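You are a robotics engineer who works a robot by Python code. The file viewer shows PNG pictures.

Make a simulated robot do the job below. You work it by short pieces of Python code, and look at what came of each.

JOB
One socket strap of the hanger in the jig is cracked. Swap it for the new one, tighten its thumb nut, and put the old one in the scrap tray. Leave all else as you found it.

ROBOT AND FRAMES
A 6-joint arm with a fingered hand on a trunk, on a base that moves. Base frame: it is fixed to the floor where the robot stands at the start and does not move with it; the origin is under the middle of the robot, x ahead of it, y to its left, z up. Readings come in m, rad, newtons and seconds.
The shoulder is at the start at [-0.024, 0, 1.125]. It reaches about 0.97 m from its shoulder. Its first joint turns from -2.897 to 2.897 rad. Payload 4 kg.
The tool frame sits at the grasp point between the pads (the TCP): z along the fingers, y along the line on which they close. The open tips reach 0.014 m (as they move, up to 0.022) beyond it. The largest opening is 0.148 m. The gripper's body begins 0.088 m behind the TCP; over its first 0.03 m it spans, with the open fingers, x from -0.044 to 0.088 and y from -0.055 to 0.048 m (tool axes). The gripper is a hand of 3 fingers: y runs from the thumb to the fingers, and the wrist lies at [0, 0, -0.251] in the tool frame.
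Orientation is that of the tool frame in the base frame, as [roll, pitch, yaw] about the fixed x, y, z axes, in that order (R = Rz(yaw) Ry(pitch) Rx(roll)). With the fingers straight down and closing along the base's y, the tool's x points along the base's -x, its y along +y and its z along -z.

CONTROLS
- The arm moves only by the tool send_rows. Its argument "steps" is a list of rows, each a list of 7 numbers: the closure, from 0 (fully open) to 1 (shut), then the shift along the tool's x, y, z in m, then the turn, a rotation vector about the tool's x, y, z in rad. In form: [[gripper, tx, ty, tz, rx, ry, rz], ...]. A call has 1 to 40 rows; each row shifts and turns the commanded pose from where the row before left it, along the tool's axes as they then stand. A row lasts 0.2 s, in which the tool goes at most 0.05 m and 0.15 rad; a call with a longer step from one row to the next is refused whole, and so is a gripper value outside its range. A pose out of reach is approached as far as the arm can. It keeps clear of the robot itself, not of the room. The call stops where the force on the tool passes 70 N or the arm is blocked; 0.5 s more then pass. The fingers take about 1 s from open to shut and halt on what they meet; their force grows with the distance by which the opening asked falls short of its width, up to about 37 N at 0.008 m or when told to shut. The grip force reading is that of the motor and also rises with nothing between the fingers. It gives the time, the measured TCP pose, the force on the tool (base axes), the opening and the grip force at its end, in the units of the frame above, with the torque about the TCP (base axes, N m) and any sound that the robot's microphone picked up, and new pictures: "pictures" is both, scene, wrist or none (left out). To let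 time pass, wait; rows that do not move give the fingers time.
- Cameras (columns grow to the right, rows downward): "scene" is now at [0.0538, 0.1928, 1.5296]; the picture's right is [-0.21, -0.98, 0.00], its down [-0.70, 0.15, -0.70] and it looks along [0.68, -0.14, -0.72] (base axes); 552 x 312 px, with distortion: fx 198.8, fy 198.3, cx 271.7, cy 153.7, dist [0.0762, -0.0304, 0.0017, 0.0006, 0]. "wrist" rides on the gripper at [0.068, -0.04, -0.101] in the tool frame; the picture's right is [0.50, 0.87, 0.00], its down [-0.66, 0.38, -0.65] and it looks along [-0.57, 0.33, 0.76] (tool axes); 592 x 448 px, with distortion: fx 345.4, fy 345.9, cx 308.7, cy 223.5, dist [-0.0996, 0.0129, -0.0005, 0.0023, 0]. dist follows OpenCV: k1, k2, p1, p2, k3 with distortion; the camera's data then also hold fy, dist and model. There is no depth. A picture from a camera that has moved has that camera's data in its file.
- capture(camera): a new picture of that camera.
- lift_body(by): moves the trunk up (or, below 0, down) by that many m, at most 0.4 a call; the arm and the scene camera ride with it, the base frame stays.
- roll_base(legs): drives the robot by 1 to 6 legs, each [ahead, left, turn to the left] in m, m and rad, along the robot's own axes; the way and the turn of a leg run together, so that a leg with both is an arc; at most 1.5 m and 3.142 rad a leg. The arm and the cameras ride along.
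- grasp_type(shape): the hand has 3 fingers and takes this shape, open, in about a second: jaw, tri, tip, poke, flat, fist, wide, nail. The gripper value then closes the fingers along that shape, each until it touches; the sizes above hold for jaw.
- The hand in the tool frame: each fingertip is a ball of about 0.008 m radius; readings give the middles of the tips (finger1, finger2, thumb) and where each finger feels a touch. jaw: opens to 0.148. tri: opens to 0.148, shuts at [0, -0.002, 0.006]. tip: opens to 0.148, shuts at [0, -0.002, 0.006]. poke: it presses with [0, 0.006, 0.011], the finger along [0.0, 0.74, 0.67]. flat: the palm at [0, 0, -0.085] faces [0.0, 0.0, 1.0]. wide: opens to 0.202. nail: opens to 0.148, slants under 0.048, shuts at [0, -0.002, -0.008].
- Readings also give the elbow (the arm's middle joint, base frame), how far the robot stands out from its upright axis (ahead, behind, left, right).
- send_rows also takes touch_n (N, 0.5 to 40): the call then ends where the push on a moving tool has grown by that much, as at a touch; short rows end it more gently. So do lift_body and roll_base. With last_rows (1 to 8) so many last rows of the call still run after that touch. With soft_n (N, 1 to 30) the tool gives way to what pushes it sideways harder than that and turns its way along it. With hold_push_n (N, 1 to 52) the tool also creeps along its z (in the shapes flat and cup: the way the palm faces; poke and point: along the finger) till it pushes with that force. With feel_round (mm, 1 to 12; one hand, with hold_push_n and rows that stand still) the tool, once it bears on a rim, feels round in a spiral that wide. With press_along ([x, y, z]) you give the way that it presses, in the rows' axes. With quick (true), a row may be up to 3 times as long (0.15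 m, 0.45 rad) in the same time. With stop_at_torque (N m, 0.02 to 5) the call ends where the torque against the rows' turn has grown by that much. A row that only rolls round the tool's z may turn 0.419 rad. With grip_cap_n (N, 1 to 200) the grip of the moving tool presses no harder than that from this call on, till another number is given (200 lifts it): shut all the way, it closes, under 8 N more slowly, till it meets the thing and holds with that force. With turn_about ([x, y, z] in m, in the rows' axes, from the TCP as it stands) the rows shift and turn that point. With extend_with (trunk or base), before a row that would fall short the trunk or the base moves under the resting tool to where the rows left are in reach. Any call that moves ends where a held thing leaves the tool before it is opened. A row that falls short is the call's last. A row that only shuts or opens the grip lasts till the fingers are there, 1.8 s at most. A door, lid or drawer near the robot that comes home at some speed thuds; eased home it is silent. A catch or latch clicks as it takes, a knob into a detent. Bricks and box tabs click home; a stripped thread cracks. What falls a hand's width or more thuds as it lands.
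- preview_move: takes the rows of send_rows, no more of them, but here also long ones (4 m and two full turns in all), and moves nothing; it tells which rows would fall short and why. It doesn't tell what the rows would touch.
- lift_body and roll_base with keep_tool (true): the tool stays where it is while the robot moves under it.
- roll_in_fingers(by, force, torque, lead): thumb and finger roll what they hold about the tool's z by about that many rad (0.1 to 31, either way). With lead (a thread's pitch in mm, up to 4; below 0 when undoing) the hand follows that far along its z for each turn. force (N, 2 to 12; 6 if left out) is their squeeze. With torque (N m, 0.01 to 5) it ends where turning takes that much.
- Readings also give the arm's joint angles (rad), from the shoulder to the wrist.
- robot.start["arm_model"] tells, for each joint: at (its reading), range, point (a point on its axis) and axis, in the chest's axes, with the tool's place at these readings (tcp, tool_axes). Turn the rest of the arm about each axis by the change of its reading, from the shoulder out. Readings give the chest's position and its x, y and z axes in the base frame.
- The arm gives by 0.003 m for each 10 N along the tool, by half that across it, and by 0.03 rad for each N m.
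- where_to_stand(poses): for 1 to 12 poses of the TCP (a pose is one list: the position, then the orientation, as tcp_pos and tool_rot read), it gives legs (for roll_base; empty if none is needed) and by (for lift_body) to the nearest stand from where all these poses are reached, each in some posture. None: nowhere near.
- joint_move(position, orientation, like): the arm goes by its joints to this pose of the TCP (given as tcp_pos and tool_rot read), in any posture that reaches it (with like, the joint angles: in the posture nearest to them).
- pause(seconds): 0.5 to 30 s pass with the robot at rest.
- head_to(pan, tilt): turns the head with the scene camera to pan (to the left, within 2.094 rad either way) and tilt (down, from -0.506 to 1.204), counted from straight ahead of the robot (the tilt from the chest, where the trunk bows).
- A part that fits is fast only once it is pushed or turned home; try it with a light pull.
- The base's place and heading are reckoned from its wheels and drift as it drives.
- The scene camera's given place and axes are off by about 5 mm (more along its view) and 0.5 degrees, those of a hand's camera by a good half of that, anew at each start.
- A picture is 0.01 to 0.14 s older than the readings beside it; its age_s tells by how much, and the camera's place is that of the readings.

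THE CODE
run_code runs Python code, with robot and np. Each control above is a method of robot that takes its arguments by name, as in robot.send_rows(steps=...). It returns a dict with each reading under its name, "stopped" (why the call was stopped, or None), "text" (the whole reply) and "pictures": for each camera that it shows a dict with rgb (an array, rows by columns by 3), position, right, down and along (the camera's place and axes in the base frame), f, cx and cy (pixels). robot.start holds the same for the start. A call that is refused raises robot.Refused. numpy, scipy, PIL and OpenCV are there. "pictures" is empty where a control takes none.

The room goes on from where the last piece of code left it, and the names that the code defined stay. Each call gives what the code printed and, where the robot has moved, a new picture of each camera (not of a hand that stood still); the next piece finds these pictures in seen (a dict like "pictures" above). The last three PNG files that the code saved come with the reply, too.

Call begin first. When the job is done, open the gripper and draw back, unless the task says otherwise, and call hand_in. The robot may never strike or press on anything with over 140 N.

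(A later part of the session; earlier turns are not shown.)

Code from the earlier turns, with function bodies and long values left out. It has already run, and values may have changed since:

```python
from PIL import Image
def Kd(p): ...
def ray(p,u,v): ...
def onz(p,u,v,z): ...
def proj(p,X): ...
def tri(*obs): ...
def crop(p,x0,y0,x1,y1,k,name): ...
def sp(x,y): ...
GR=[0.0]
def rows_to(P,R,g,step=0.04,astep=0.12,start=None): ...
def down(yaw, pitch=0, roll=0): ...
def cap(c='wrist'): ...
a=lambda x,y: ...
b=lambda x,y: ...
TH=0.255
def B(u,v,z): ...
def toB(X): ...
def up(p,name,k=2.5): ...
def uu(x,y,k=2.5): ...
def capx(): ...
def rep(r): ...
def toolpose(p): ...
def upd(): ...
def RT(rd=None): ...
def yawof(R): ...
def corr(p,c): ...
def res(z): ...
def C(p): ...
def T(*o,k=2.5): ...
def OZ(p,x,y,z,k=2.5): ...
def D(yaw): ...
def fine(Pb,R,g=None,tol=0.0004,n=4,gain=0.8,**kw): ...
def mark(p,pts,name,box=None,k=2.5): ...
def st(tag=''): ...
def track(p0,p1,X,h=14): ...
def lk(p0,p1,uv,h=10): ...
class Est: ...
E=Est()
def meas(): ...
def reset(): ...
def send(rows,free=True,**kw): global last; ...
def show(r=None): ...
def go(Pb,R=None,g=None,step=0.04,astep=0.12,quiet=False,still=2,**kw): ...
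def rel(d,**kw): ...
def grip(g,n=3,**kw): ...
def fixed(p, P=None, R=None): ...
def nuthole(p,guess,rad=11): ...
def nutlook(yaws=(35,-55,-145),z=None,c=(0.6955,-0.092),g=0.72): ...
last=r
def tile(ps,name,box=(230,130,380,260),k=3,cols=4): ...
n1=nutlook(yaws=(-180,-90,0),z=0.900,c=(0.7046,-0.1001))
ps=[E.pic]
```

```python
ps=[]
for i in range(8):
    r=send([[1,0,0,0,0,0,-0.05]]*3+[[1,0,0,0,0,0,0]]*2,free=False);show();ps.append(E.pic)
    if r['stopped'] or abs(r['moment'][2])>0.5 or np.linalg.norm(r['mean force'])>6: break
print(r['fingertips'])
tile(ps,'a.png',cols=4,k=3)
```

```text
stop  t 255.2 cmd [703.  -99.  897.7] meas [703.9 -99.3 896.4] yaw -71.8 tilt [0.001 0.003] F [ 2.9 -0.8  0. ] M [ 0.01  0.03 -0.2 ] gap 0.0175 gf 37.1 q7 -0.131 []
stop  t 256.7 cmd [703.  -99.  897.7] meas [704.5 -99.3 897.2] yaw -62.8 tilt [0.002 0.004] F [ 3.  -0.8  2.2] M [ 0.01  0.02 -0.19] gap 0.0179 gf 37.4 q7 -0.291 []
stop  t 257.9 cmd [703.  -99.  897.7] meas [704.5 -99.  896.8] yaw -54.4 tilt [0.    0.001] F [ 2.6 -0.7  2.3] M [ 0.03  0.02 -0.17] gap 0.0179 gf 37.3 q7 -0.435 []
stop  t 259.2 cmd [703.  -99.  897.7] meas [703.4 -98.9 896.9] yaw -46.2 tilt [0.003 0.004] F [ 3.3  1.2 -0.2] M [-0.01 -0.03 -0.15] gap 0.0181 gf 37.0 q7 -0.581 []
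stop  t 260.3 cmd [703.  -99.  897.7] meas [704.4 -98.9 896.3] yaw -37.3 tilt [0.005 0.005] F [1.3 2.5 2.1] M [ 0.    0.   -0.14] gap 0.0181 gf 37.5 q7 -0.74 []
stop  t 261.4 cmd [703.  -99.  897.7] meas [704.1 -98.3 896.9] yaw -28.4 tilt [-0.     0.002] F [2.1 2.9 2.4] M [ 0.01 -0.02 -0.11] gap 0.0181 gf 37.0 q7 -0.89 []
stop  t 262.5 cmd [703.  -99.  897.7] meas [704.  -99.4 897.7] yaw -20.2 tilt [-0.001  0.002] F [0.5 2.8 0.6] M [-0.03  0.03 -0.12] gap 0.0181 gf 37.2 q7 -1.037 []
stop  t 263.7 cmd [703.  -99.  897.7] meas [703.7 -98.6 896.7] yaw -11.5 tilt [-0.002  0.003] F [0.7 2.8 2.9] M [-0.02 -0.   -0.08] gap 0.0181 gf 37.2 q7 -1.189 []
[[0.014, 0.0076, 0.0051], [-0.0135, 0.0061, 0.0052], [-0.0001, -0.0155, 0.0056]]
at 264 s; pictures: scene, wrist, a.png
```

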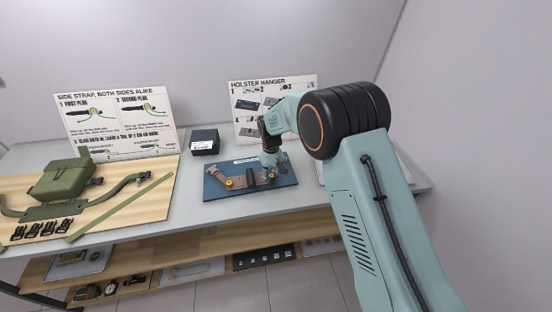

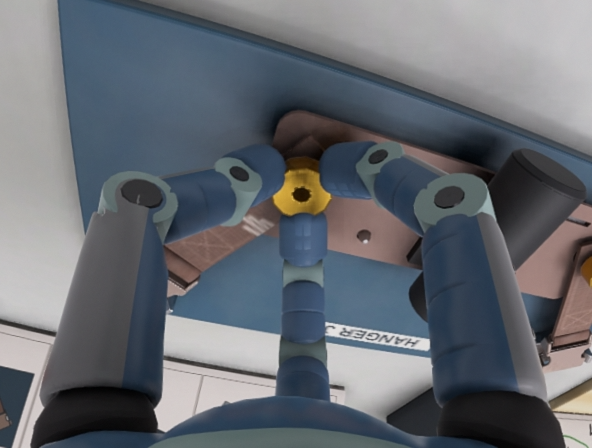

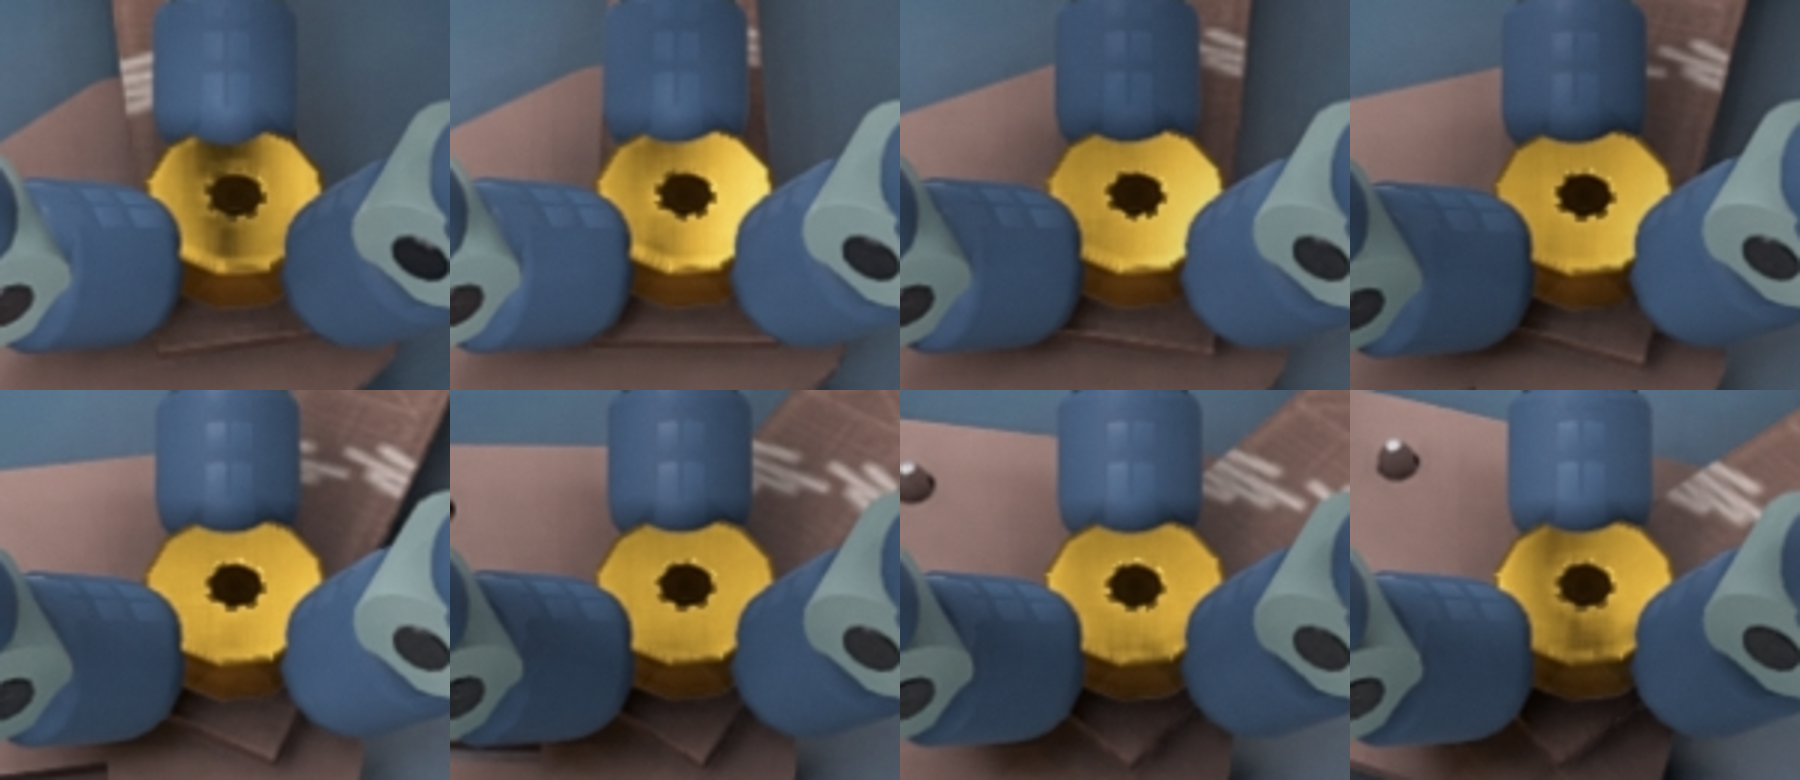

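```python
grip(1.0,n=3,grip_cap_n=14,free=False)
ps=[]
for i in range(4):
    r=send([[1,0,0,0,0,0,-0.09]]*4+[[1,0,0,0,0,0,0]]*2,free=False);show();ps.append(E.pic)
    if r['stopped'] or abs(r['moment'][2])>0.5 or np.linalg.norm(r['mean force'])>6: break
print(r['fingertips'])
tile(ps,'a.png',cols=4,k=3)
grip(0.76,free=False)
n1=nutlook(yaws=(60,-30,-120,-210),z=0.900,c=(0.703,-0.099))
```

```text
stop  t 264.8 cmd [703.  -99.  897.7] meas [703.7 -98.5 897.7] yaw -11.4 tilt [-0.     0.003] F [0.7 3.3 3. ] M [ 0.   -0.02 -0.03] gap 0.0173 gf 14.7 q7 -1.19 []
stop  t 266.1 cmd [703.  -99.  897.7] meas [ 702.3 -100.4  897.7] yaw 9.2 tilt [-0.     0.004] F [-2.  -1.   2.3] M [-0.03 -0.05 -0.09] gap 0.0173 gf 14.1 q7 -1.552 []
stop  t 267.8 cmd [703.  -99.  897.7] meas [ 702.3 -101.2  898.8] yaw 30.0 tilt [-0.001  0.006] F [-0.1 -3.4  0.2] M [ 0.03 -0.06 -0.07] gap 0.0165 gf 13.9 q7 -1.92 []
stop  t 269.5 cmd [703.  -99.  897.7] meas [ 703.2 -101.3  897.4] yaw 50.7 tilt [-0.002 -0.002] F [ 0.1 -4.5  0.5] M [-0.    0.03 -0.02] gap 0.0178 gf 13.7 q7 -2.271 []
stop  t 271.2 cmd [703.  -99.  897.7] meas [ 704.6 -101.   898. ] yaw 71.4 tilt [ 0.003 -0.002] F [ 2.5 -2.3  0.6] M [ 0.01  0.02 -0.07] gap 0.0161 gf 13.7 q7 -2.632 []
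[[0.0136, 0.0063, 0.0059], [-0.0174, 0.0082, 0.0052], [0.0, -0.0133, 0.0047]]
stop  t 272.9 cmd [703.  -99.  897.7] meas [ 702.4 -100.4  897.8] yaw 71.3 tilt [ 0.002 -0.001] F [ 0.8 -0.8  0.7] M [-0.02 -0.05 -0.01] gap 0.0386 gf 0.0 q7 -2.628 []
nut [702.6 -97.7 895.2] [0.7 0.6 0.4 0.8] [array([306.1, 197.2]), array([306.2, 190.2]), array([300.7, 189.3]), array([299.3, 190.8])]
stop  t 283.3 cmd [702.7 -99.3 899.8] meas [ 702.1 -100.   899.4] yaw 150.0 tilt [-0.003 -0.002] F [-0.  -0.3 -0.3] M [-0.02  0.01  0.03] gap 0.0414 gf 0.0 q7 2.285 []
at 283 s; pictures: scene, wrist, a.png
```

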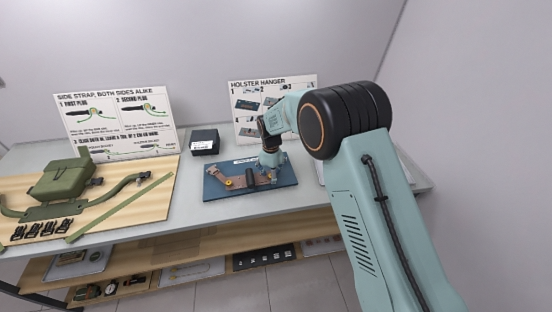

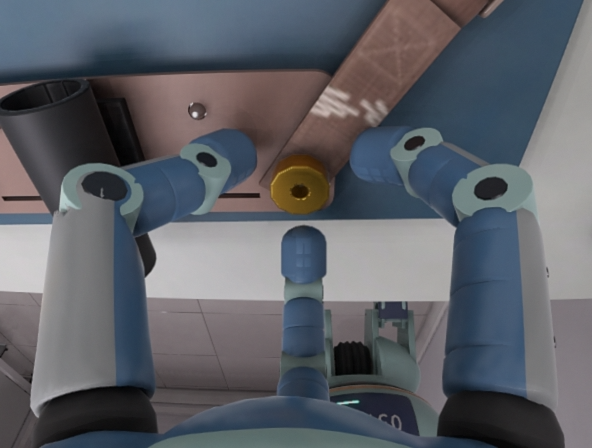

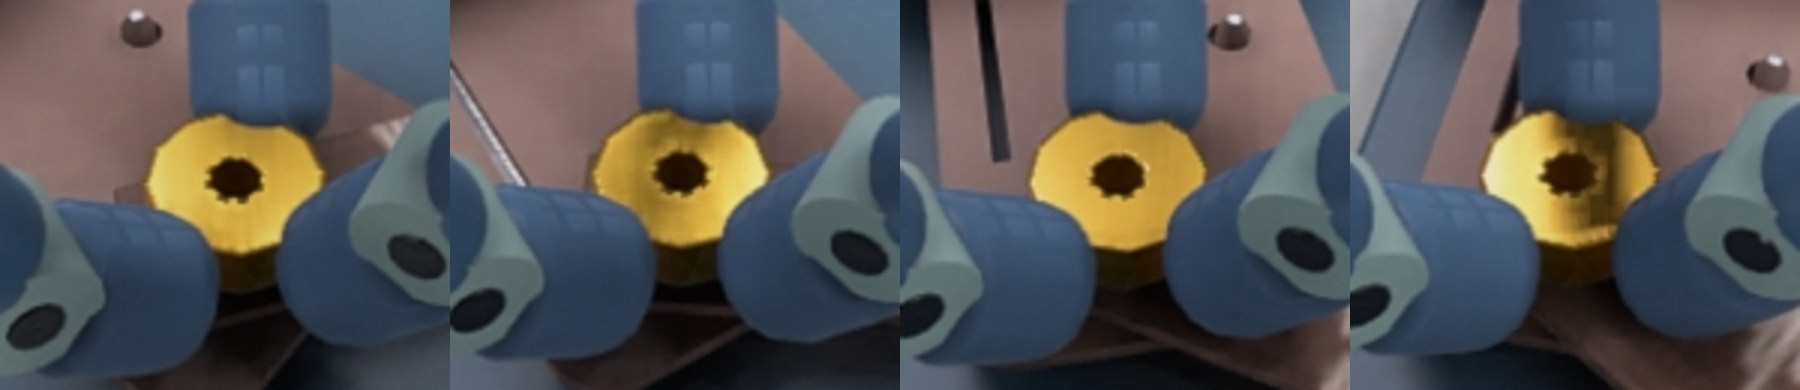

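```python
go((n1[0],n1[1],0.900),D(-230),0.76,quiet=True,astep=0.14)
go((n1[0],n1[1],0.8985),D(-230),0.78,step=0.001,touch_n=3);print(last.get('touch'))
ps=[E.pic]
for g in (0.84,0.865,0.89):
    grip(g,n=3,grip_cap_n=200,free=False);print(last['fingertips'],last.get('touch'));ps.append(E.pic)
tile(ps,'a.png',cols=4,k=3)
```

```text
stop  t 285.8 cmd [702.6 -97.7 898.6] meas [702.4 -97.8 899. ] yaw 130.1 tilt [-0.003 -0.   ] F [0.1 0.2 0.1] M [ 0.01 -0.01 -0.03] gap 0.0333 gf 0.1 q7 2.634 []
None
stop  t 287.3 cmd [702.6 -97.7 898.6] meas [702.3 -97.7 899.2] yaw 130.1 tilt [-0.003 -0.   ] F [-0.3 -0.2 -0.1] M [-0.04  0.02  0.02] gap 0.0278 gf 17.9 q7 2.632 []
[[0.015, 0.009, 0.004], [-0.013, 0.0063, 0.0025], [0.0001, -0.0157, 0.0029]] [[0.0113, 0.0059, 0.0044], [-0.0085, 0.0043, 0.0039], [0.0008, -0.0113, 0.0041]]
stop  t 288.4 cmd [702.6 -97.7 898.6] meas [702.3 -98.  901.1] yaw 130.2 tilt [ 0.003 -0.002] F [-0.6  0.   4.9] M [ 0.01 -0.    0.  ] gap 0.0264 gf 29.7 q7 2.632 []
[[0.0131, 0.0068, 0.0035], [-0.012, 0.0052, 0.0019], [-0.0002, -0.0124, 0.0011]] [[0.0122, 0.0037, 0.01], [-0.0082, 0.0064, 0.0103], [0.0027, -0.0123, 0.0094]]
stop  t 289.2 cmd [702.6 -97.7 898.6] meas [702.3 -98.  901.1] yaw 130.2 tilt [ 0.003 -0.002] F [-0.7 -0.2  5.9] M [-0.02  0.05 -0.02] gap 0.0262 gf 37.2 q7 2.634 []
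[[0.0131, 0.0068, 0.0035], [-0.0107, 0.0045, 0.0021], [-0.0002, -0.0124, 0.0011]] [[0.0117, 0.0039, 0.0095], [-0.008, 0.0059, 0.0099], [0.0029, -0.0115, 0.0099]]
at 289 s; pictures: scene, wrist, a.png
```

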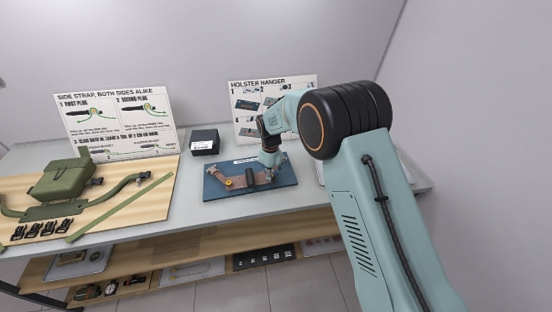

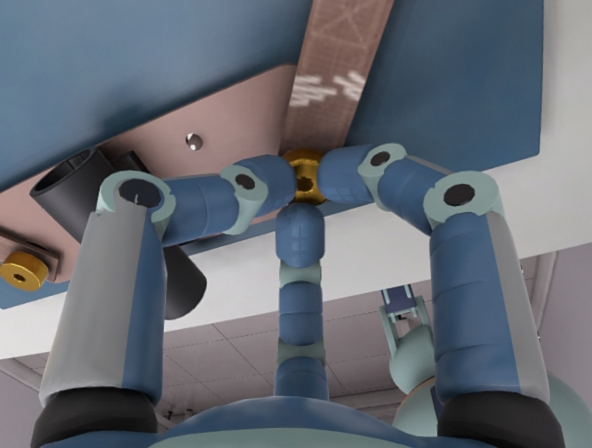

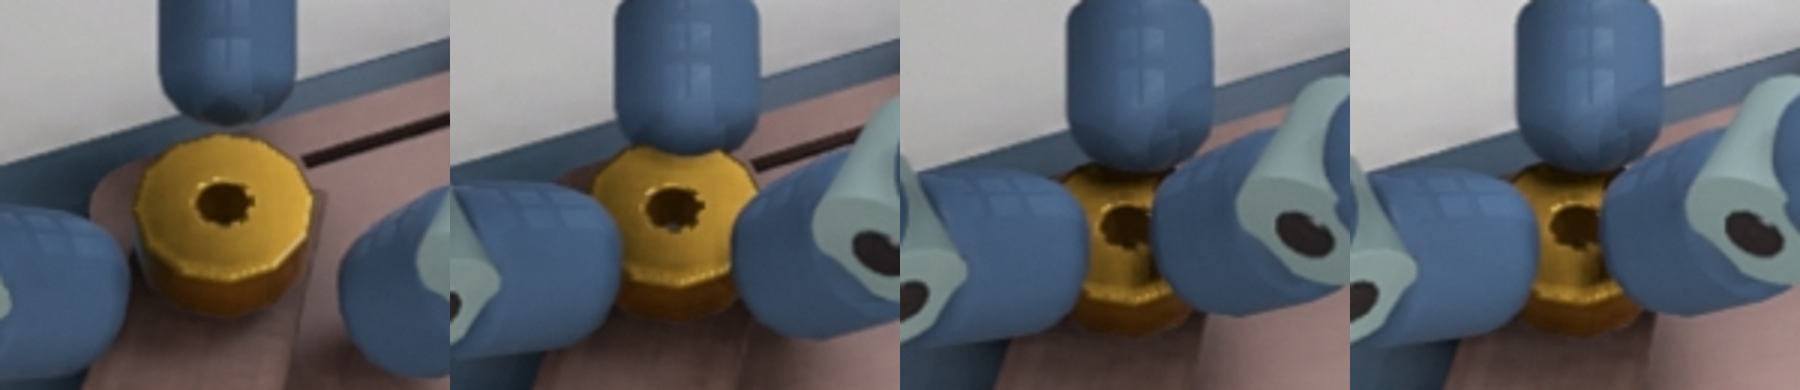

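```python
grip(0.76,n=3,grip_cap_n=6,free=False)
n1=nutlook(yaws=(-230,-140,-50),z=0.900,c=(0.7026,-0.0977))
go((n1[0],n1[1],0.900),D(-230),0.76,quiet=True,astep=0.14) if False else None
def spin(to,g=None,step=0.4,dz=0.0,cur=None,**kw):
    # roll about the tool's z to bench yaw `to` (degrees, -250..80)
    g=GR[0] if g is None else g
    y=np.degrees(yawof(E.R)-TH); y=(y+260)%360-260
    a=-np.radians(to-y);n=max(1,int(np.ceil(abs(a)/step)))
    if dz: n=max(n,int(np.ceil(abs(a)/0.145)))
    return send([[g,0,0,-dz/n,0,0,a/n]]*n+[[g,0,0,0,0,0,0]]*2,**kw)
spin(-230);show()
go((n1[0],n1[1],0.8978),D(-230),0.78,step=0.001,touch_n=3);print(last.get('touch'))
ps=[E.pic]
grip(1.0,n=4,grip_cap_n=6,free=False);print(last['fingertips'],last.get('touch'));ps.append(E.pic)
for y in (-180,-130,-80,-30,20,70):
    r=spin(y,dz=0.00014,free=False);show();ps.append(E.pic)
    if r['stopped'] or np.linalg.norm(r['mean force'])>4: break
tile(ps,'a.png',cols=4,k=3)
```

```text
stop  t 291.0 cmd [702.6 -97.7 898.6] meas [702.3 -98.  901.1] yaw 130.2 tilt [ 0.001 -0.002] F [-0.1 -0.1  0.2] M [ 0.02  0.   -0.01] gap 0.0358 gf 0.0 q7 2.632 []
nut [704.4 -98.9 894.7] [0.4 0.6 0.8] [array([304.9, 186.2]), array([308.3, 191.3]), array([301. , 197.8])]
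stop  t 298.4 cmd [702.1 -97.5 900.1] meas [701.1 -97.1 900.4] yaw -49.7 tilt [-0.003 -0.002] F [0.2 0.2 0.1] M [0.04 0.02 0.  ] gap 0.041 gf 0.1 q7 -0.513 []
stop  t 300.5 cmd [702.1 -97.6 899.9] meas [702.1 -97.8 899.4] yaw 130.0 tilt [-0.003  0.001] F [-0.1  0.2 -0.2] M [-0.    0.02  0.01] gap 0.041 gf 0.1 q7 2.632 []
stop  t 302.5 cmd [704.2 -98.7 897.9] meas [703.8 -97.8 898.2] yaw 130.2 tilt [-0.002  0.002] F [ 0.1 -0.5  0. ] M [-0.03 -0.    0.  ] gap 0.0323 gf 0.2 q7 2.627 []
None
stop  t 303.9 cmd [704.2 -98.7 897.9] meas [703.6 -97.7 897.9] yaw 130.2 tilt [-0.002  0.002] F [-0.3  0.1  0.2] M [0.   0.01 0.02] gap 0.0205 gf 3.6 q7 2.627 []
[[0.017, 0.0091, 0.005], [-0.0153, 0.0077, 0.0064], [-0.0001, -0.0171, 0.0048]] [[0.011, 0.0058, 0.0051], [-0.0085, 0.0067, 0.0066], [0.0012, -0.011, 0.0047]]
stop  t 305.8 cmd [704.2 -98.7 898. ] meas [703.3 -99.  898.3] yaw -180.0 tilt [ 0.001 -0.001] F [-2.8  0.2  0.4] M [-0.03  0.01  0.  ] gap 0.0201 gf 6.0 q7 1.759 []
stop  t 307.7 cmd [704.2 -98.7 898.2] meas [ 703.4 -100.1  898.1] yaw -129.8 tilt [-0.003  0.006] F [-2.7 -2.4  0.4] M [-0.02  0.01 -0.05] gap 0.0206 gf 5.6 q7 0.876 []
stop  t 309.6 cmd [704.2 -98.7 898.3] meas [704.3 -99.7 898. ] yaw -79.9 tilt [-0.    -0.001] F [-1.1 -2.9  0.8] M [-0.04  0.01 -0.06] gap 0.0206 gf 6.1 q7 0.012 []
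stop  t 311.5 cmd [704.2 -98.7 898.5] meas [704.4 -98.7 898.5] yaw -29.9 tilt [ 0.006 -0.004] F [-0.4 -2.4  1. ] M [-0.03 -0.02 -0.02] gap 0.0206 gf 6.5 q7 -0.855 []
stop  t 313.4 cmd [704.2 -98.7 898.6] meas [703.7 -98.4 898.4] yaw 20.1 tilt [ 0.005 -0.001] F [-0.1  0.4  0. ] M [ 0.04 -0.01  0.01] gap 0.0206 gf 4.5 q7 -1.728 []
stop  t 315.6 cmd [704.2 -98.7 898.7] meas [703.8 -98.  898.3] yaw 69.8 tilt [0.005 0.003] F [-0.   0.5  1.1] M [ 0.02 -0.01  0.01] gap 0.0202 gf 3.9 q7 -2.602 []
at 316 s; pictures: scene, wrist, a.png
```

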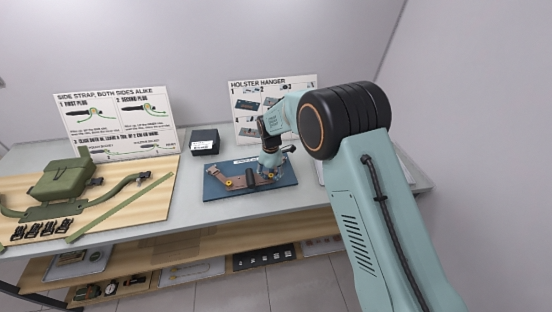

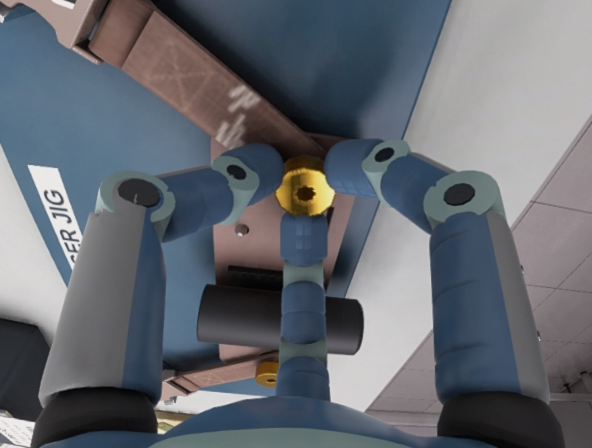

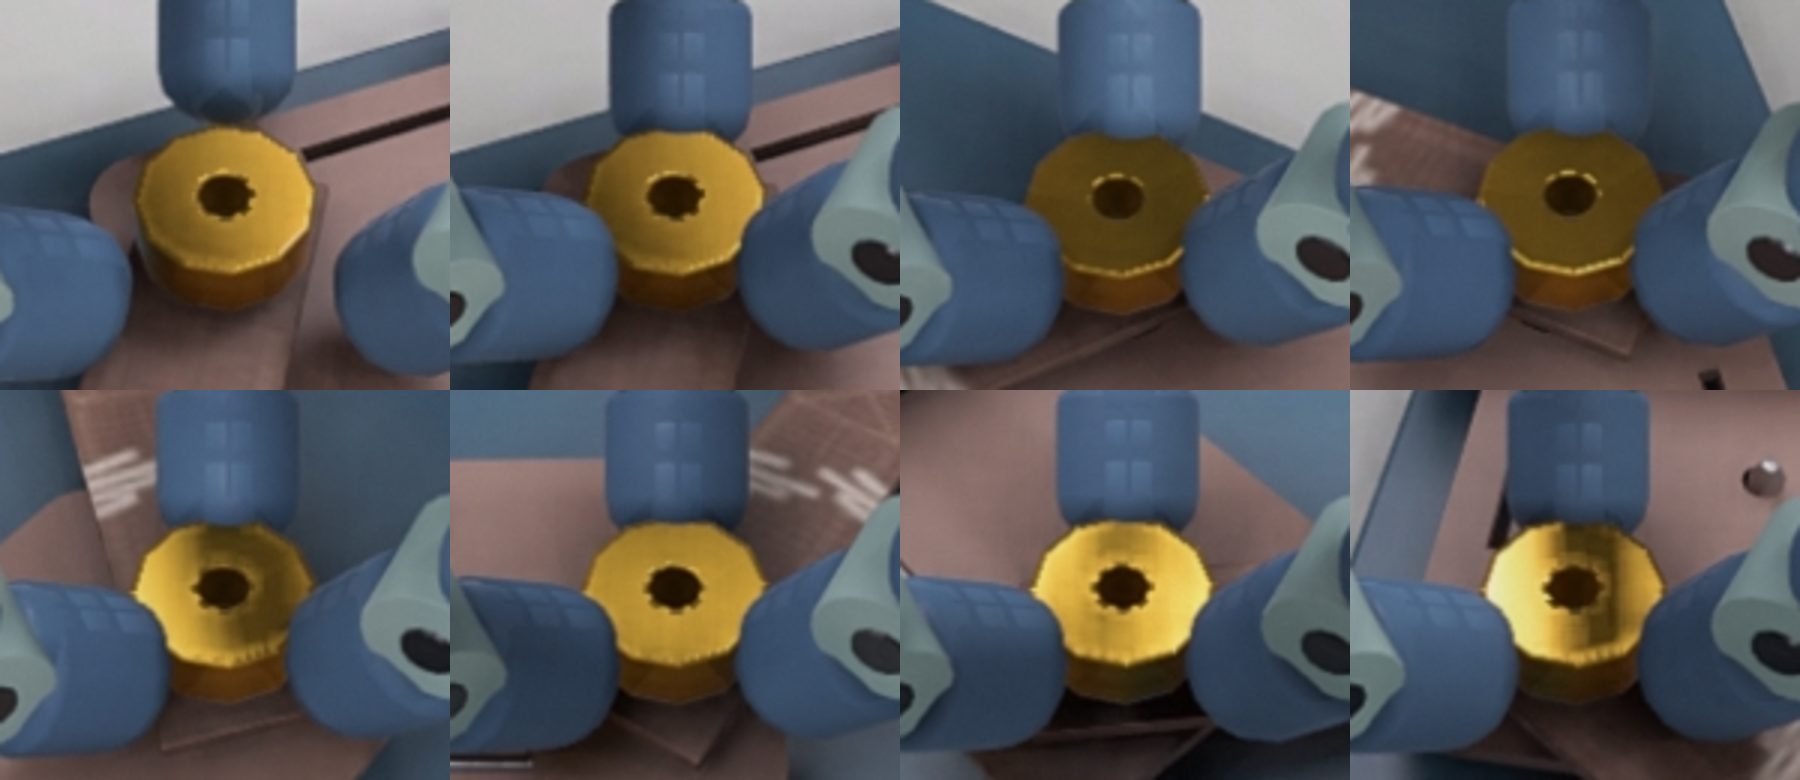

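```python
def nutlook2(c,yaws=(70,-30,-130,-230),g=0.74,dz=0.005):
    ps=[]
    send([[g,0,0,0,0,0,0]]*2,free=False)
    go((c[0],c[1],c[2]+dz),g=g,quiet=True,still=0)
    for y in yaws:
        spin(y,g)
        go((c[0],c[1],c[2]+dz),D(y),g,quiet=True,still=1)
        p=fixed(E.pic);gs=proj(C(p),B(*c))[0]
        ps.append((C(p),*nuthole(p,gs)))
    X,e=tri(*ps);print('nut',(toB(X)*1000).round(1),np.round(np.array(e)*1000,1))
    return toB(X)
TURN=[460]
def undo_stroke(n,pitch=0.001,ys=(-155,-80,-5,70)):
    go((n[0],n[1],n[2]+0.0025),D(-230),0.78,step=0.001,touch_n=3,quiet=True)
    send([[1,0,0,0,0,0,0]]*4,grip_cap_n=6,free=False);ps=[E.pic]
    y0=-230
    for y in ys:
        r=spin(y,dz=pitch*(y-y0)/360,free=False);show();ps.append(E.pic);TURN[0]+=y-y0;y0=y
        if r['stopped'] or np.linalg.norm(r['mean force'])>5.5 or r['finger_gap']<0.017: return ps,False
    return ps,True
n1=np.array([0.7042,-0.0988,0.8957]);allp=[]
for k in range(2):
    n1=nutlook2(n1);print('turned',TURN)
    ps,ok=undo_stroke(n1);allp+=ps;n1[2]+=0.0008
    if not ok: break
tile(allp,'a.png',cols=5,k=2.4)
```

```text
nut [703.3 -98.8 896. ] [1.  0.5 1.5 0.9]
turned [460]
stop  t 331.3 cmd [703.3 -99.3 898.8] meas [ 703.9 -100.2  898.7] yaw -154.9 tilt [-0.002  0.003] F [ 0.6 -1.   0.8] M [ 0.01 -0.01 -0.04] gap 0.0167 gf 3.8 q7 1.316 []
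at 331 s; pictures: scene, wrist, a.png
```

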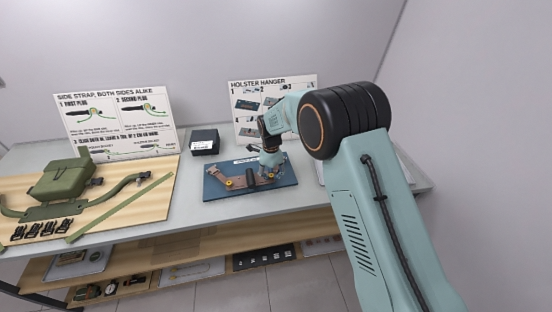

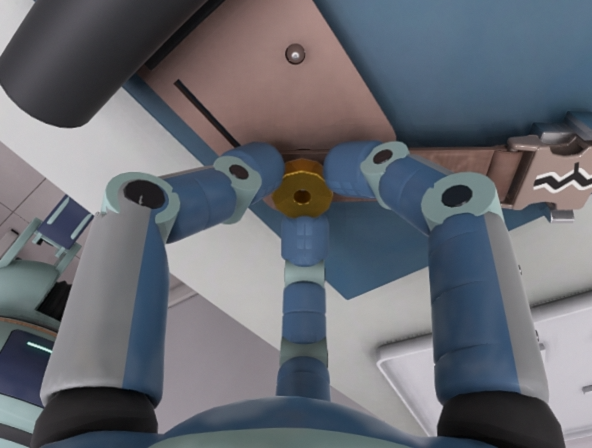

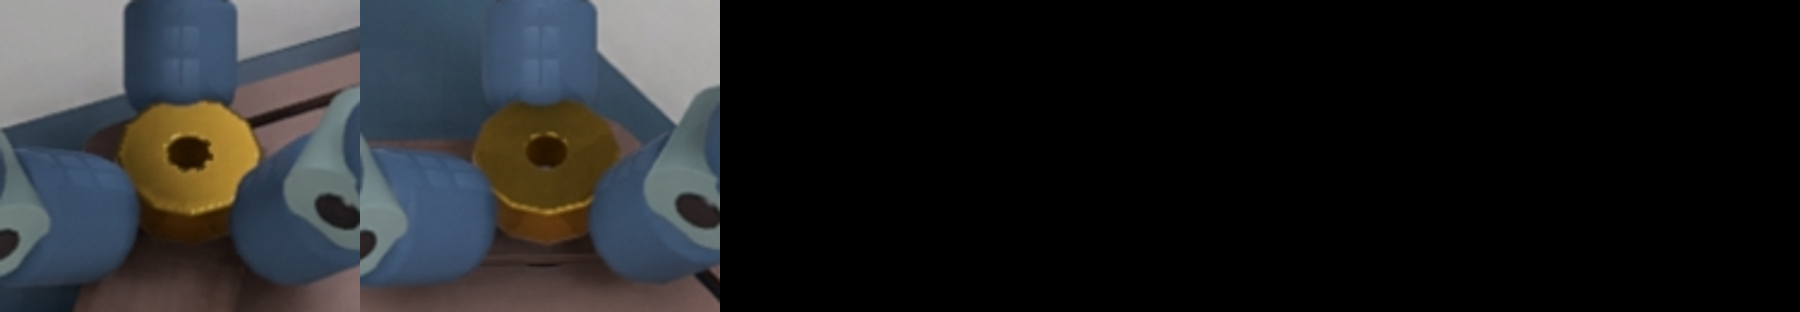

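```python
def undo_stroke(n,pitch=0.001,ys=(-155,-80,-5,70),regrip=True,y0=-230):
    if regrip:
        go((n[0],n[1],n[2]+0.0025),D(-230),0.78,step=0.001,touch_n=3,quiet=True)
        send([[1,0,0,0,0,0,0]]*5,grip_cap_n=6,free=False)
    ps=[E.pic]
    for y in ys:
        r=spin(y,dz=pitch*(y-y0)/360,free=False);show();ps.append(E.pic);TURN[0]+=y-y0;y0=y
        if r['stopped'] or np.linalg.norm(r['mean force'])>5.5 or r['finger_gap']<0.013: return ps,False
    return ps,True
allp,ok=undo_stroke(n1,ys=(-80,-5,70),regrip=False,y0=-155);allp=[allp[0]]+allp
if ok:
    n1=nutlook2(n1);print('turned',TURN)
    ps,ok=undo_stroke(n1);allp+=ps;n1[2]+=0.0008
tile(allp,'a.png',cols=5,k=2.4)
```

```text
stop  t 333.8 cmd [703.3 -99.3 899. ] meas [703.4 -98.  899.2] yaw -80.0 tilt [-0.    -0.002] F [ 0.2  0.7 -0.5] M [ 0.01  0.03 -0.05] gap 0.0166 gf 4.4 q7 0.017 []
stop  t 336.7 cmd [703.3 -99.3 899.2] meas [703.3 -99.9 898.2] yaw -4.9 tilt [ 0.004 -0.002] F [ 0.2 -0.2  2.1] M [-0.02 -0.04  0.  ] gap 0.0179 gf 6.1 q7 -1.293 []
stop  t 339.2 cmd [703.3 -99.3 899.4] meas [702.9 -99.7 899.7] yaw 70.0 tilt [-0.    -0.005] F [ 0.1 -0.9 -0.6] M [-0.01 -0.01  0.  ] gap 0.0162 gf 4.4 q7 -2.601 []
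nut [704.6 -98.6 896.8] [0.1 0.8 0.8 0.7]
turned [760]
stop  t 354.0 cmd [704.7 -98.9 899.5] meas [704.7 -98.9 898.9] yaw -154.6 tilt [-0.001  0.001] F [-2.4  0.4  0.1] M [ 0.02  0.05 -0.03] gap 0.017 gf 5.9 q7 1.316 []
stop  t 356.5 cmd [704.7 -98.9 899.7] meas [ 704.7 -100.3  900.4] yaw -79.9 tilt [-0.005  0.   ] F [-3.6 -4.  -0.2] M [-0.02  0.05 -0.02] gap 0.0165 gf 5.8 q7 0.009 []
stop  t 359.0 cmd [704.7 -98.9 899.9] meas [ 705.5 -100.3  899.8] yaw -4.6 tilt [ 0.002 -0.005] F [-0.3 -2.5 -0.1] M [-0.02  0.04 -0.05] gap 0.017 gf 5.7 q7 -1.3 []
stop  t 361.5 cmd [704.7 -98.9 900.1] meas [ 705.1 -100.3  900.5] yaw 70.2 tilt [-0.002  0.001] F [1.  1.1 0.3] M [-0.01 -0.01 -0.01] gap 0.0171 gf 4.3 q7 -2.613 []
at 362 s; pictures: scene, wrist, a.png
```

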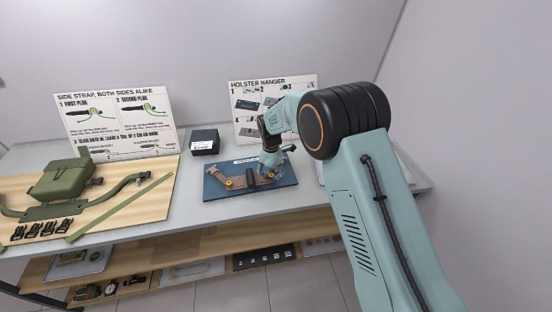

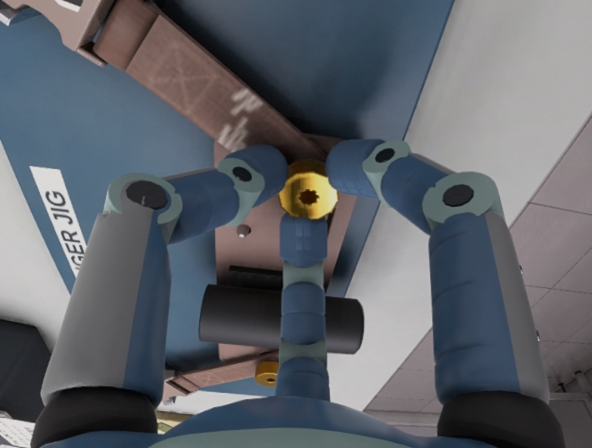

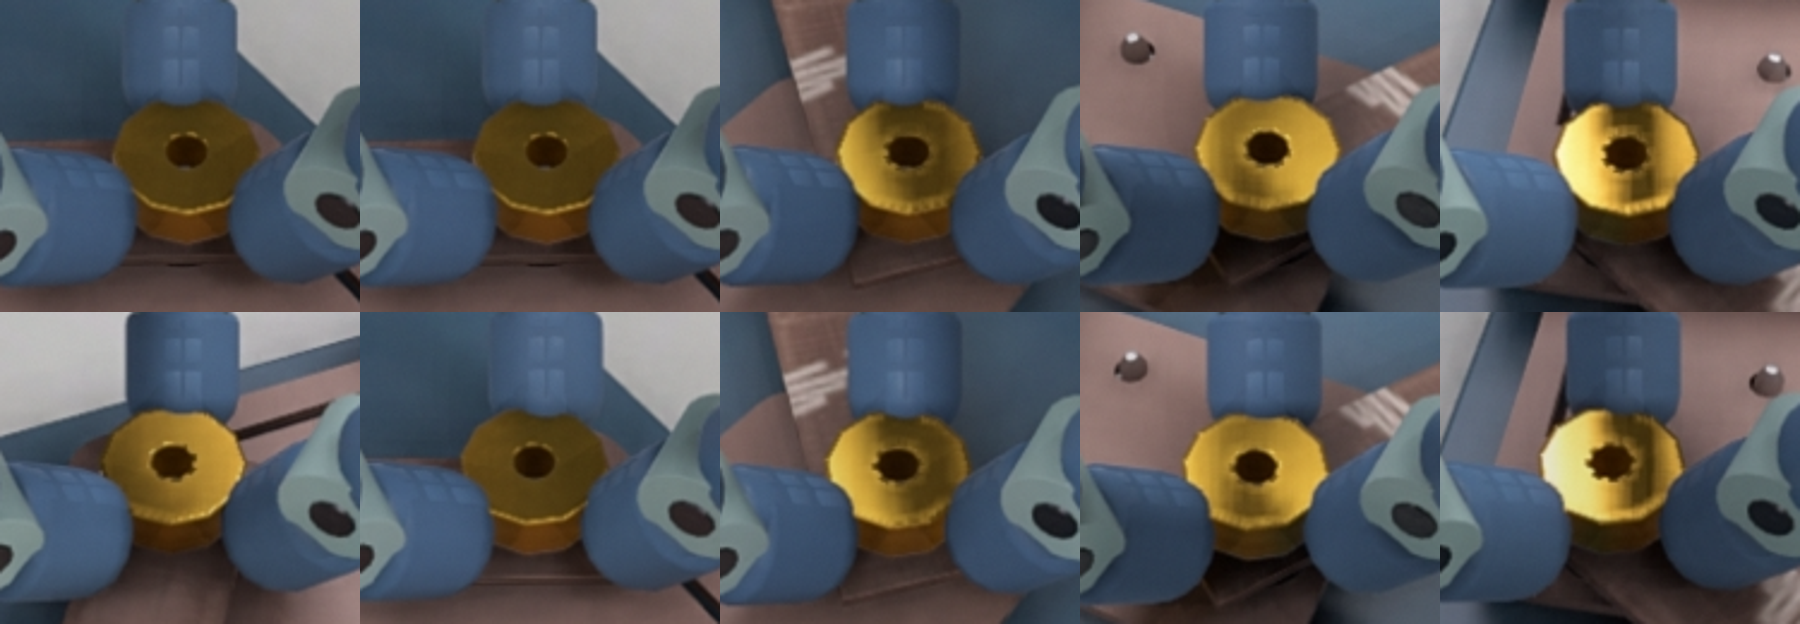

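```python
n1=nutlook2(n1,dz=0.003);print('turned',TURN)
ps,ok=undo_stroke(n1-np.array([0,0,0.001]));n1[2]+=0.0008
def pulltest(h=0.002):
    p0=E.pic
    rel((0,0,h),step=0.0007,free=False);p1=E.pic
    uv=[(244,231),(45,220),(308,197),(265,372),(240,100)]
    print('pin,label,nut,leftnut,strap',lk(p0,p1,uv).round(1).tolist())
    return p0,p1
if ok:
    p0,p1=pulltest()
    tile([p0,p1],'a.png',box=(150,60,450,400),k=2.5,cols=2)
```

```text
nut [702.8 -99.1 897.5] [0.9 0.6 0.3 0.2]
turned [1060]
stop  t 376.4 cmd [702.9 -99.2 899.2] meas [703.1 -98.5 898.1] yaw -155.0 tilt [-0.002 -0.002] F [ 0.3 -0.2  0.5] M [-0.02  0.01 -0.06] gap 0.0195 gf 6.5 q7 1.325 []
stop  t 379.1 cmd [702.9 -99.2 899.4] meas [702.2 -99.  898.3] yaw -79.9 tilt [0.001 0.002] F [0.9 0.3 0.4] M [ 0.02 -0.04 -0.03] gap 0.0182 gf 6.0 q7 0.009 []
stop  t 381.6 cmd [702.9 -99.2 899.6] meas [702.6 -98.2 899.1] yaw -5.1 tilt [-0.003 -0.002] F [-0.3  0.1  0.1] M [ 0.01  0.01 -0.01] gap 0.0181 gf 6.7 q7 -1.295 []
stop  t 384.1 cmd [702.9 -99.2 899.8] meas [702.3 -98.6 898.4] yaw 70.2 tilt [ 0.001 -0.001] F [0.  0.  1.5] M [0.04 0.01 0.01] gap 0.0182 gf 5.4 q7 -2.606 []
stop  t 385.2 cmd [702.9 -99.2 901.8] meas [702.3 -99.  899.5] yaw 70.1 tilt [ 0.002 -0.001] F [ 0.4 -0.1 -1.3] M [ 0.04 -0.01 -0.07] gap 0.0182 gf 6.1 q7 -2.604 []
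pin,label,nut,leftnut,strap [[0.5, -1.399999976158142], [1.7000000476837158, -1.399999976158142], [-0.5, -0.5], [0.6000000238418579, -1.899999976158142], [0.0, -0.800000011920929]]
at 385 s; pictures: scene, wrist, a.png
```

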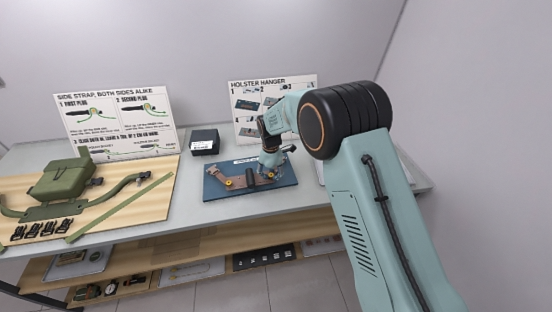

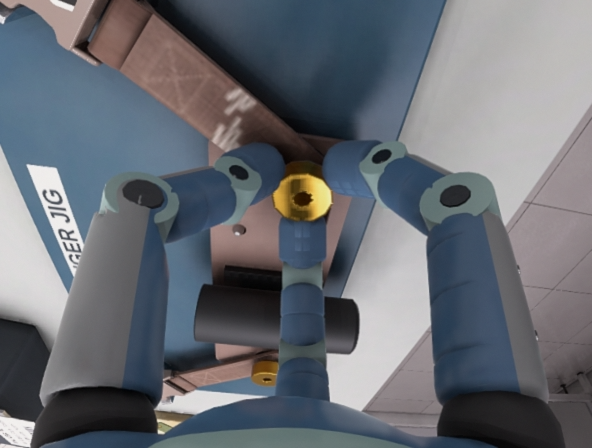

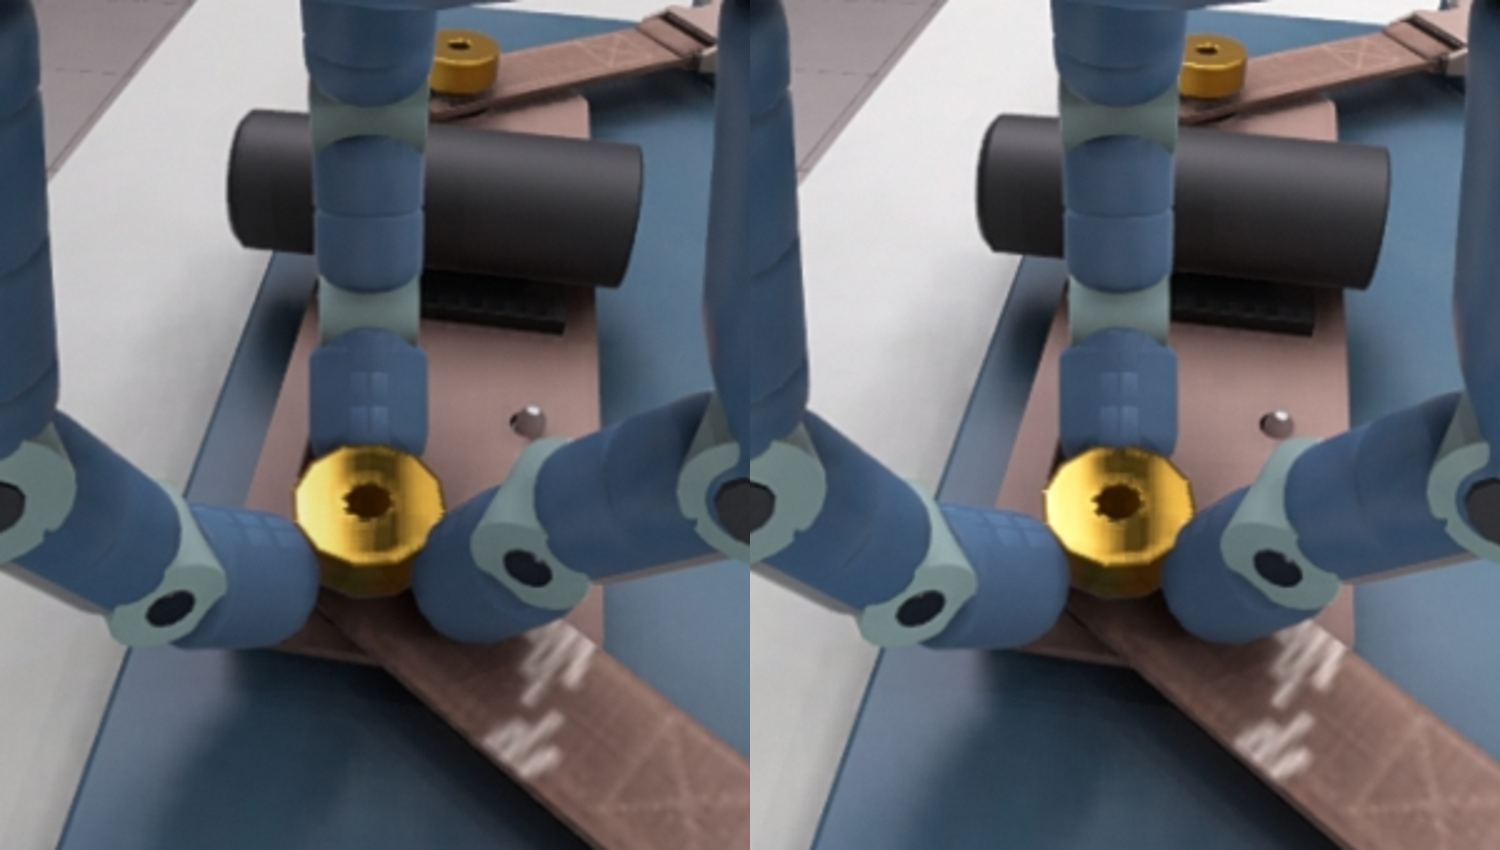

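```python
rel((0,0,-0.002),step=0.0007,free=False)
n1=nutlook2(n1,dz=0.002);print('turned',TURN)
ps,ok=undo_stroke(n1-np.array([0,0,0.001]));n1[2]+=0.0008
if ok:
    p0,p1=pulltest(0.0025)
    robot.pause(seconds=1.0)
    tile([p0,p1],'a.png',box=(150,60,450,400),k=2.5,cols=2)
```

```text
stop  t 386.3 cmd [702.9 -99.2 899.8] meas [703.8 -99.2 898.6] yaw 70.1 tilt [ 0.001 -0.002] F [0.5 0.6 0. ] M [0.01 0.03 0.  ] gap 0.0182 gf 5.5 q7 -2.606 []
nut [703.3 -99.2 898.5] [0.8 1.1 1.3 0.8]
turned [1360]
stop  t 400.8 cmd [703.2 -99.4 900.3] meas [703.5 -99.8 900.1] yaw -155.1 tilt [-0.    -0.002] F [0.4 1.7 0.3] M [ 0.03 -0.02 -0.03] gap 0.0189 gf 5.4 q7 1.326 []
stop  t 403.3 cmd [703.2 -99.4 900.5] meas [703.  -99.4 900.1] yaw -80.0 tilt [ 0.002 -0.006] F [-0.  -0.3  0.3] M [ 0.01  0.02 -0.02] gap 0.0199 gf 3.6 q7 0.021 []
stop  t 406.2 cmd [703.2 -99.4 900.7] meas [702.8 -99.8 900.8] yaw -5.3 tilt [ 0.001 -0.005] F [-0.  -1.8  0. ] M [ 0.02 -0.01 -0.02] gap 0.02 gf 4.0 q7 -1.286 []
stop  t 409.1 cmd [703.2 -99.4 900.9] meas [702.4 -98.2 900.6] yaw 69.7 tilt [-0.002 -0.001] F [1.7 0.2 1.4] M [-0.01 -0.02 -0.03] gap 0.0197 gf 6.3 q7 -2.601 []
stop  t 410.4 cmd [703.2 -99.4 903.4] meas [703.2 -98.8 903. ] yaw 69.7 tilt [-0.001  0.   ] F [ 0.3  0.3 -1. ] M [-0.02  0.01  0.03] gap 0.019 gf 4.2 q7 -2.601 []
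pin,label,nut,leftnut,strap [[1.100000023841858, -1.899999976158142], [2.4000000953674316, -2.4000000953674316], [0.6000000238418579, -1.100000023841858], [0.800000011920929, -2.5], [1.2000000476837158, -1.5]]
at 411 s; pictures: scene, wrist, a.png
```

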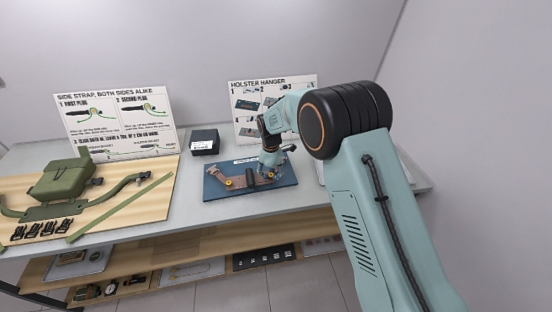

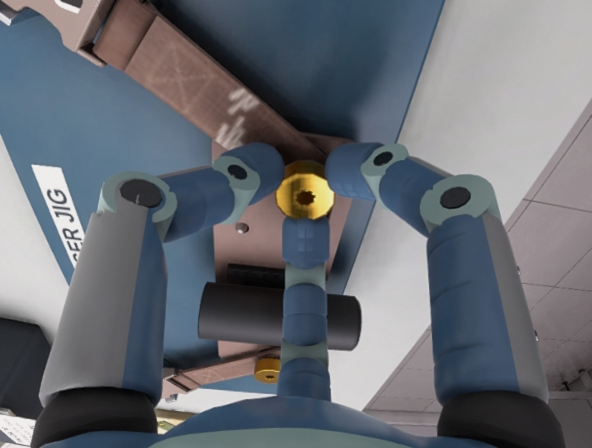

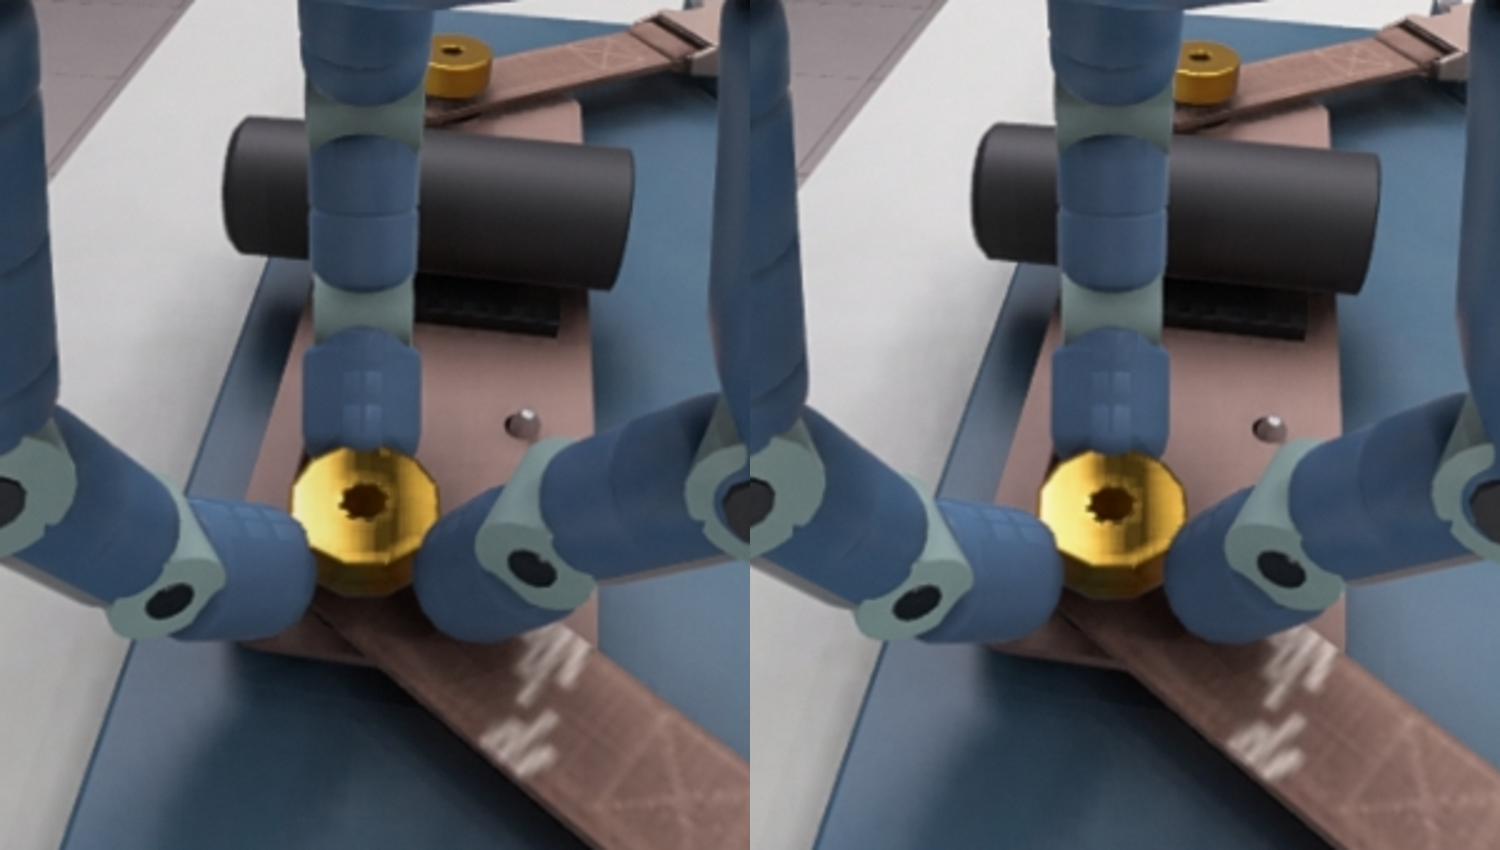

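```python
rel((0,0,-0.0025),step=0.0007,free=False)
n1=nutlook2(n1,dz=0.002);print('turned',TURN)
ps,ok=undo_stroke(n1-np.array([0,0,0.001]));n1[2]+=0.0008
if ok:
    p0,p1=pulltest(0.003)
    print(robot.pause(seconds=1.0)['mean force'])
    tile([p0,p1],'a.png',box=(150,60,450,400),k=2.5,cols=2)
```

```text
stop  t 412.7 cmd [703.2 -99.4 900.9] meas [703.2 -99.5 901.2] yaw 69.6 tilt [-0.004 -0.002] F [ 1.   0.2 -0.1] M [-0.    0.02 -0.03] gap 0.0187 gf 4.0 q7 -2.601 []
nut [703.  -98.4 899.4] [0.7 0.1 0.7 0.2]
turned [1660]
stop  t 427.0 cmd [703.  -98.2 901.1] meas [702.6 -98.4 900.6] yaw -154.8 tilt [ 0.001 -0.002] F [-0.2 -0.2  0.2] M [ 0.03 -0.01 -0.02] gap 0.0163 gf 4.5 q7 1.325 []
stop  t 429.5 cmd [703.  -98.2 901.3] meas [703.4 -98.6 901.5] yaw -79.7 tilt [0.005 0.001] F [-0.5 -3.1  0.4] M [ 0.01  0.02 -0.03] gap 0.0176 gf 5.8 q7 0.01 []
stop  t 432.0 cmd [703.  -98.2 901.5] meas [703.  -98.3 901.7] yaw -4.6 tilt [0.002 0.001] F [-0.1 -3.3  0.2] M [-0.04  0.   -0.02] gap 0.0173 gf 6.2 q7 -1.302 []
stop  t 434.8 cmd [703.  -98.2 901.7] meas [702.  -97.8 901. ] yaw 70.0 tilt [0.001 0.002] F [ 1.2 -1.2 -0.4] M [-0.03 -0.04  0.02] gap 0.0176 gf 5.9 q7 -2.604 []
stop  t 436.2 cmd [703.  -98.2 904.7] meas [703.4 -98.  903.5] yaw 69.9 tilt [0.002 0.002] F [-0.5  0.2  0. ] M [-0.01 -0.03  0.02] gap 0.0176 gf 4.4 q7 -2.606 []
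pin,label,nut,leftnut,strap [[1.2999999523162842, -1.600000023841858], [3.4000000953674316, -1.2999999523162842], [1.2000000476837158, 1.5], [0.699999988079071, -2.700000047683716], [1.399999976158142, 0.20000000298023224]]
[0.16, 0.27, -0.3]
at 437 s; pictures: scene, wrist, a.png
```

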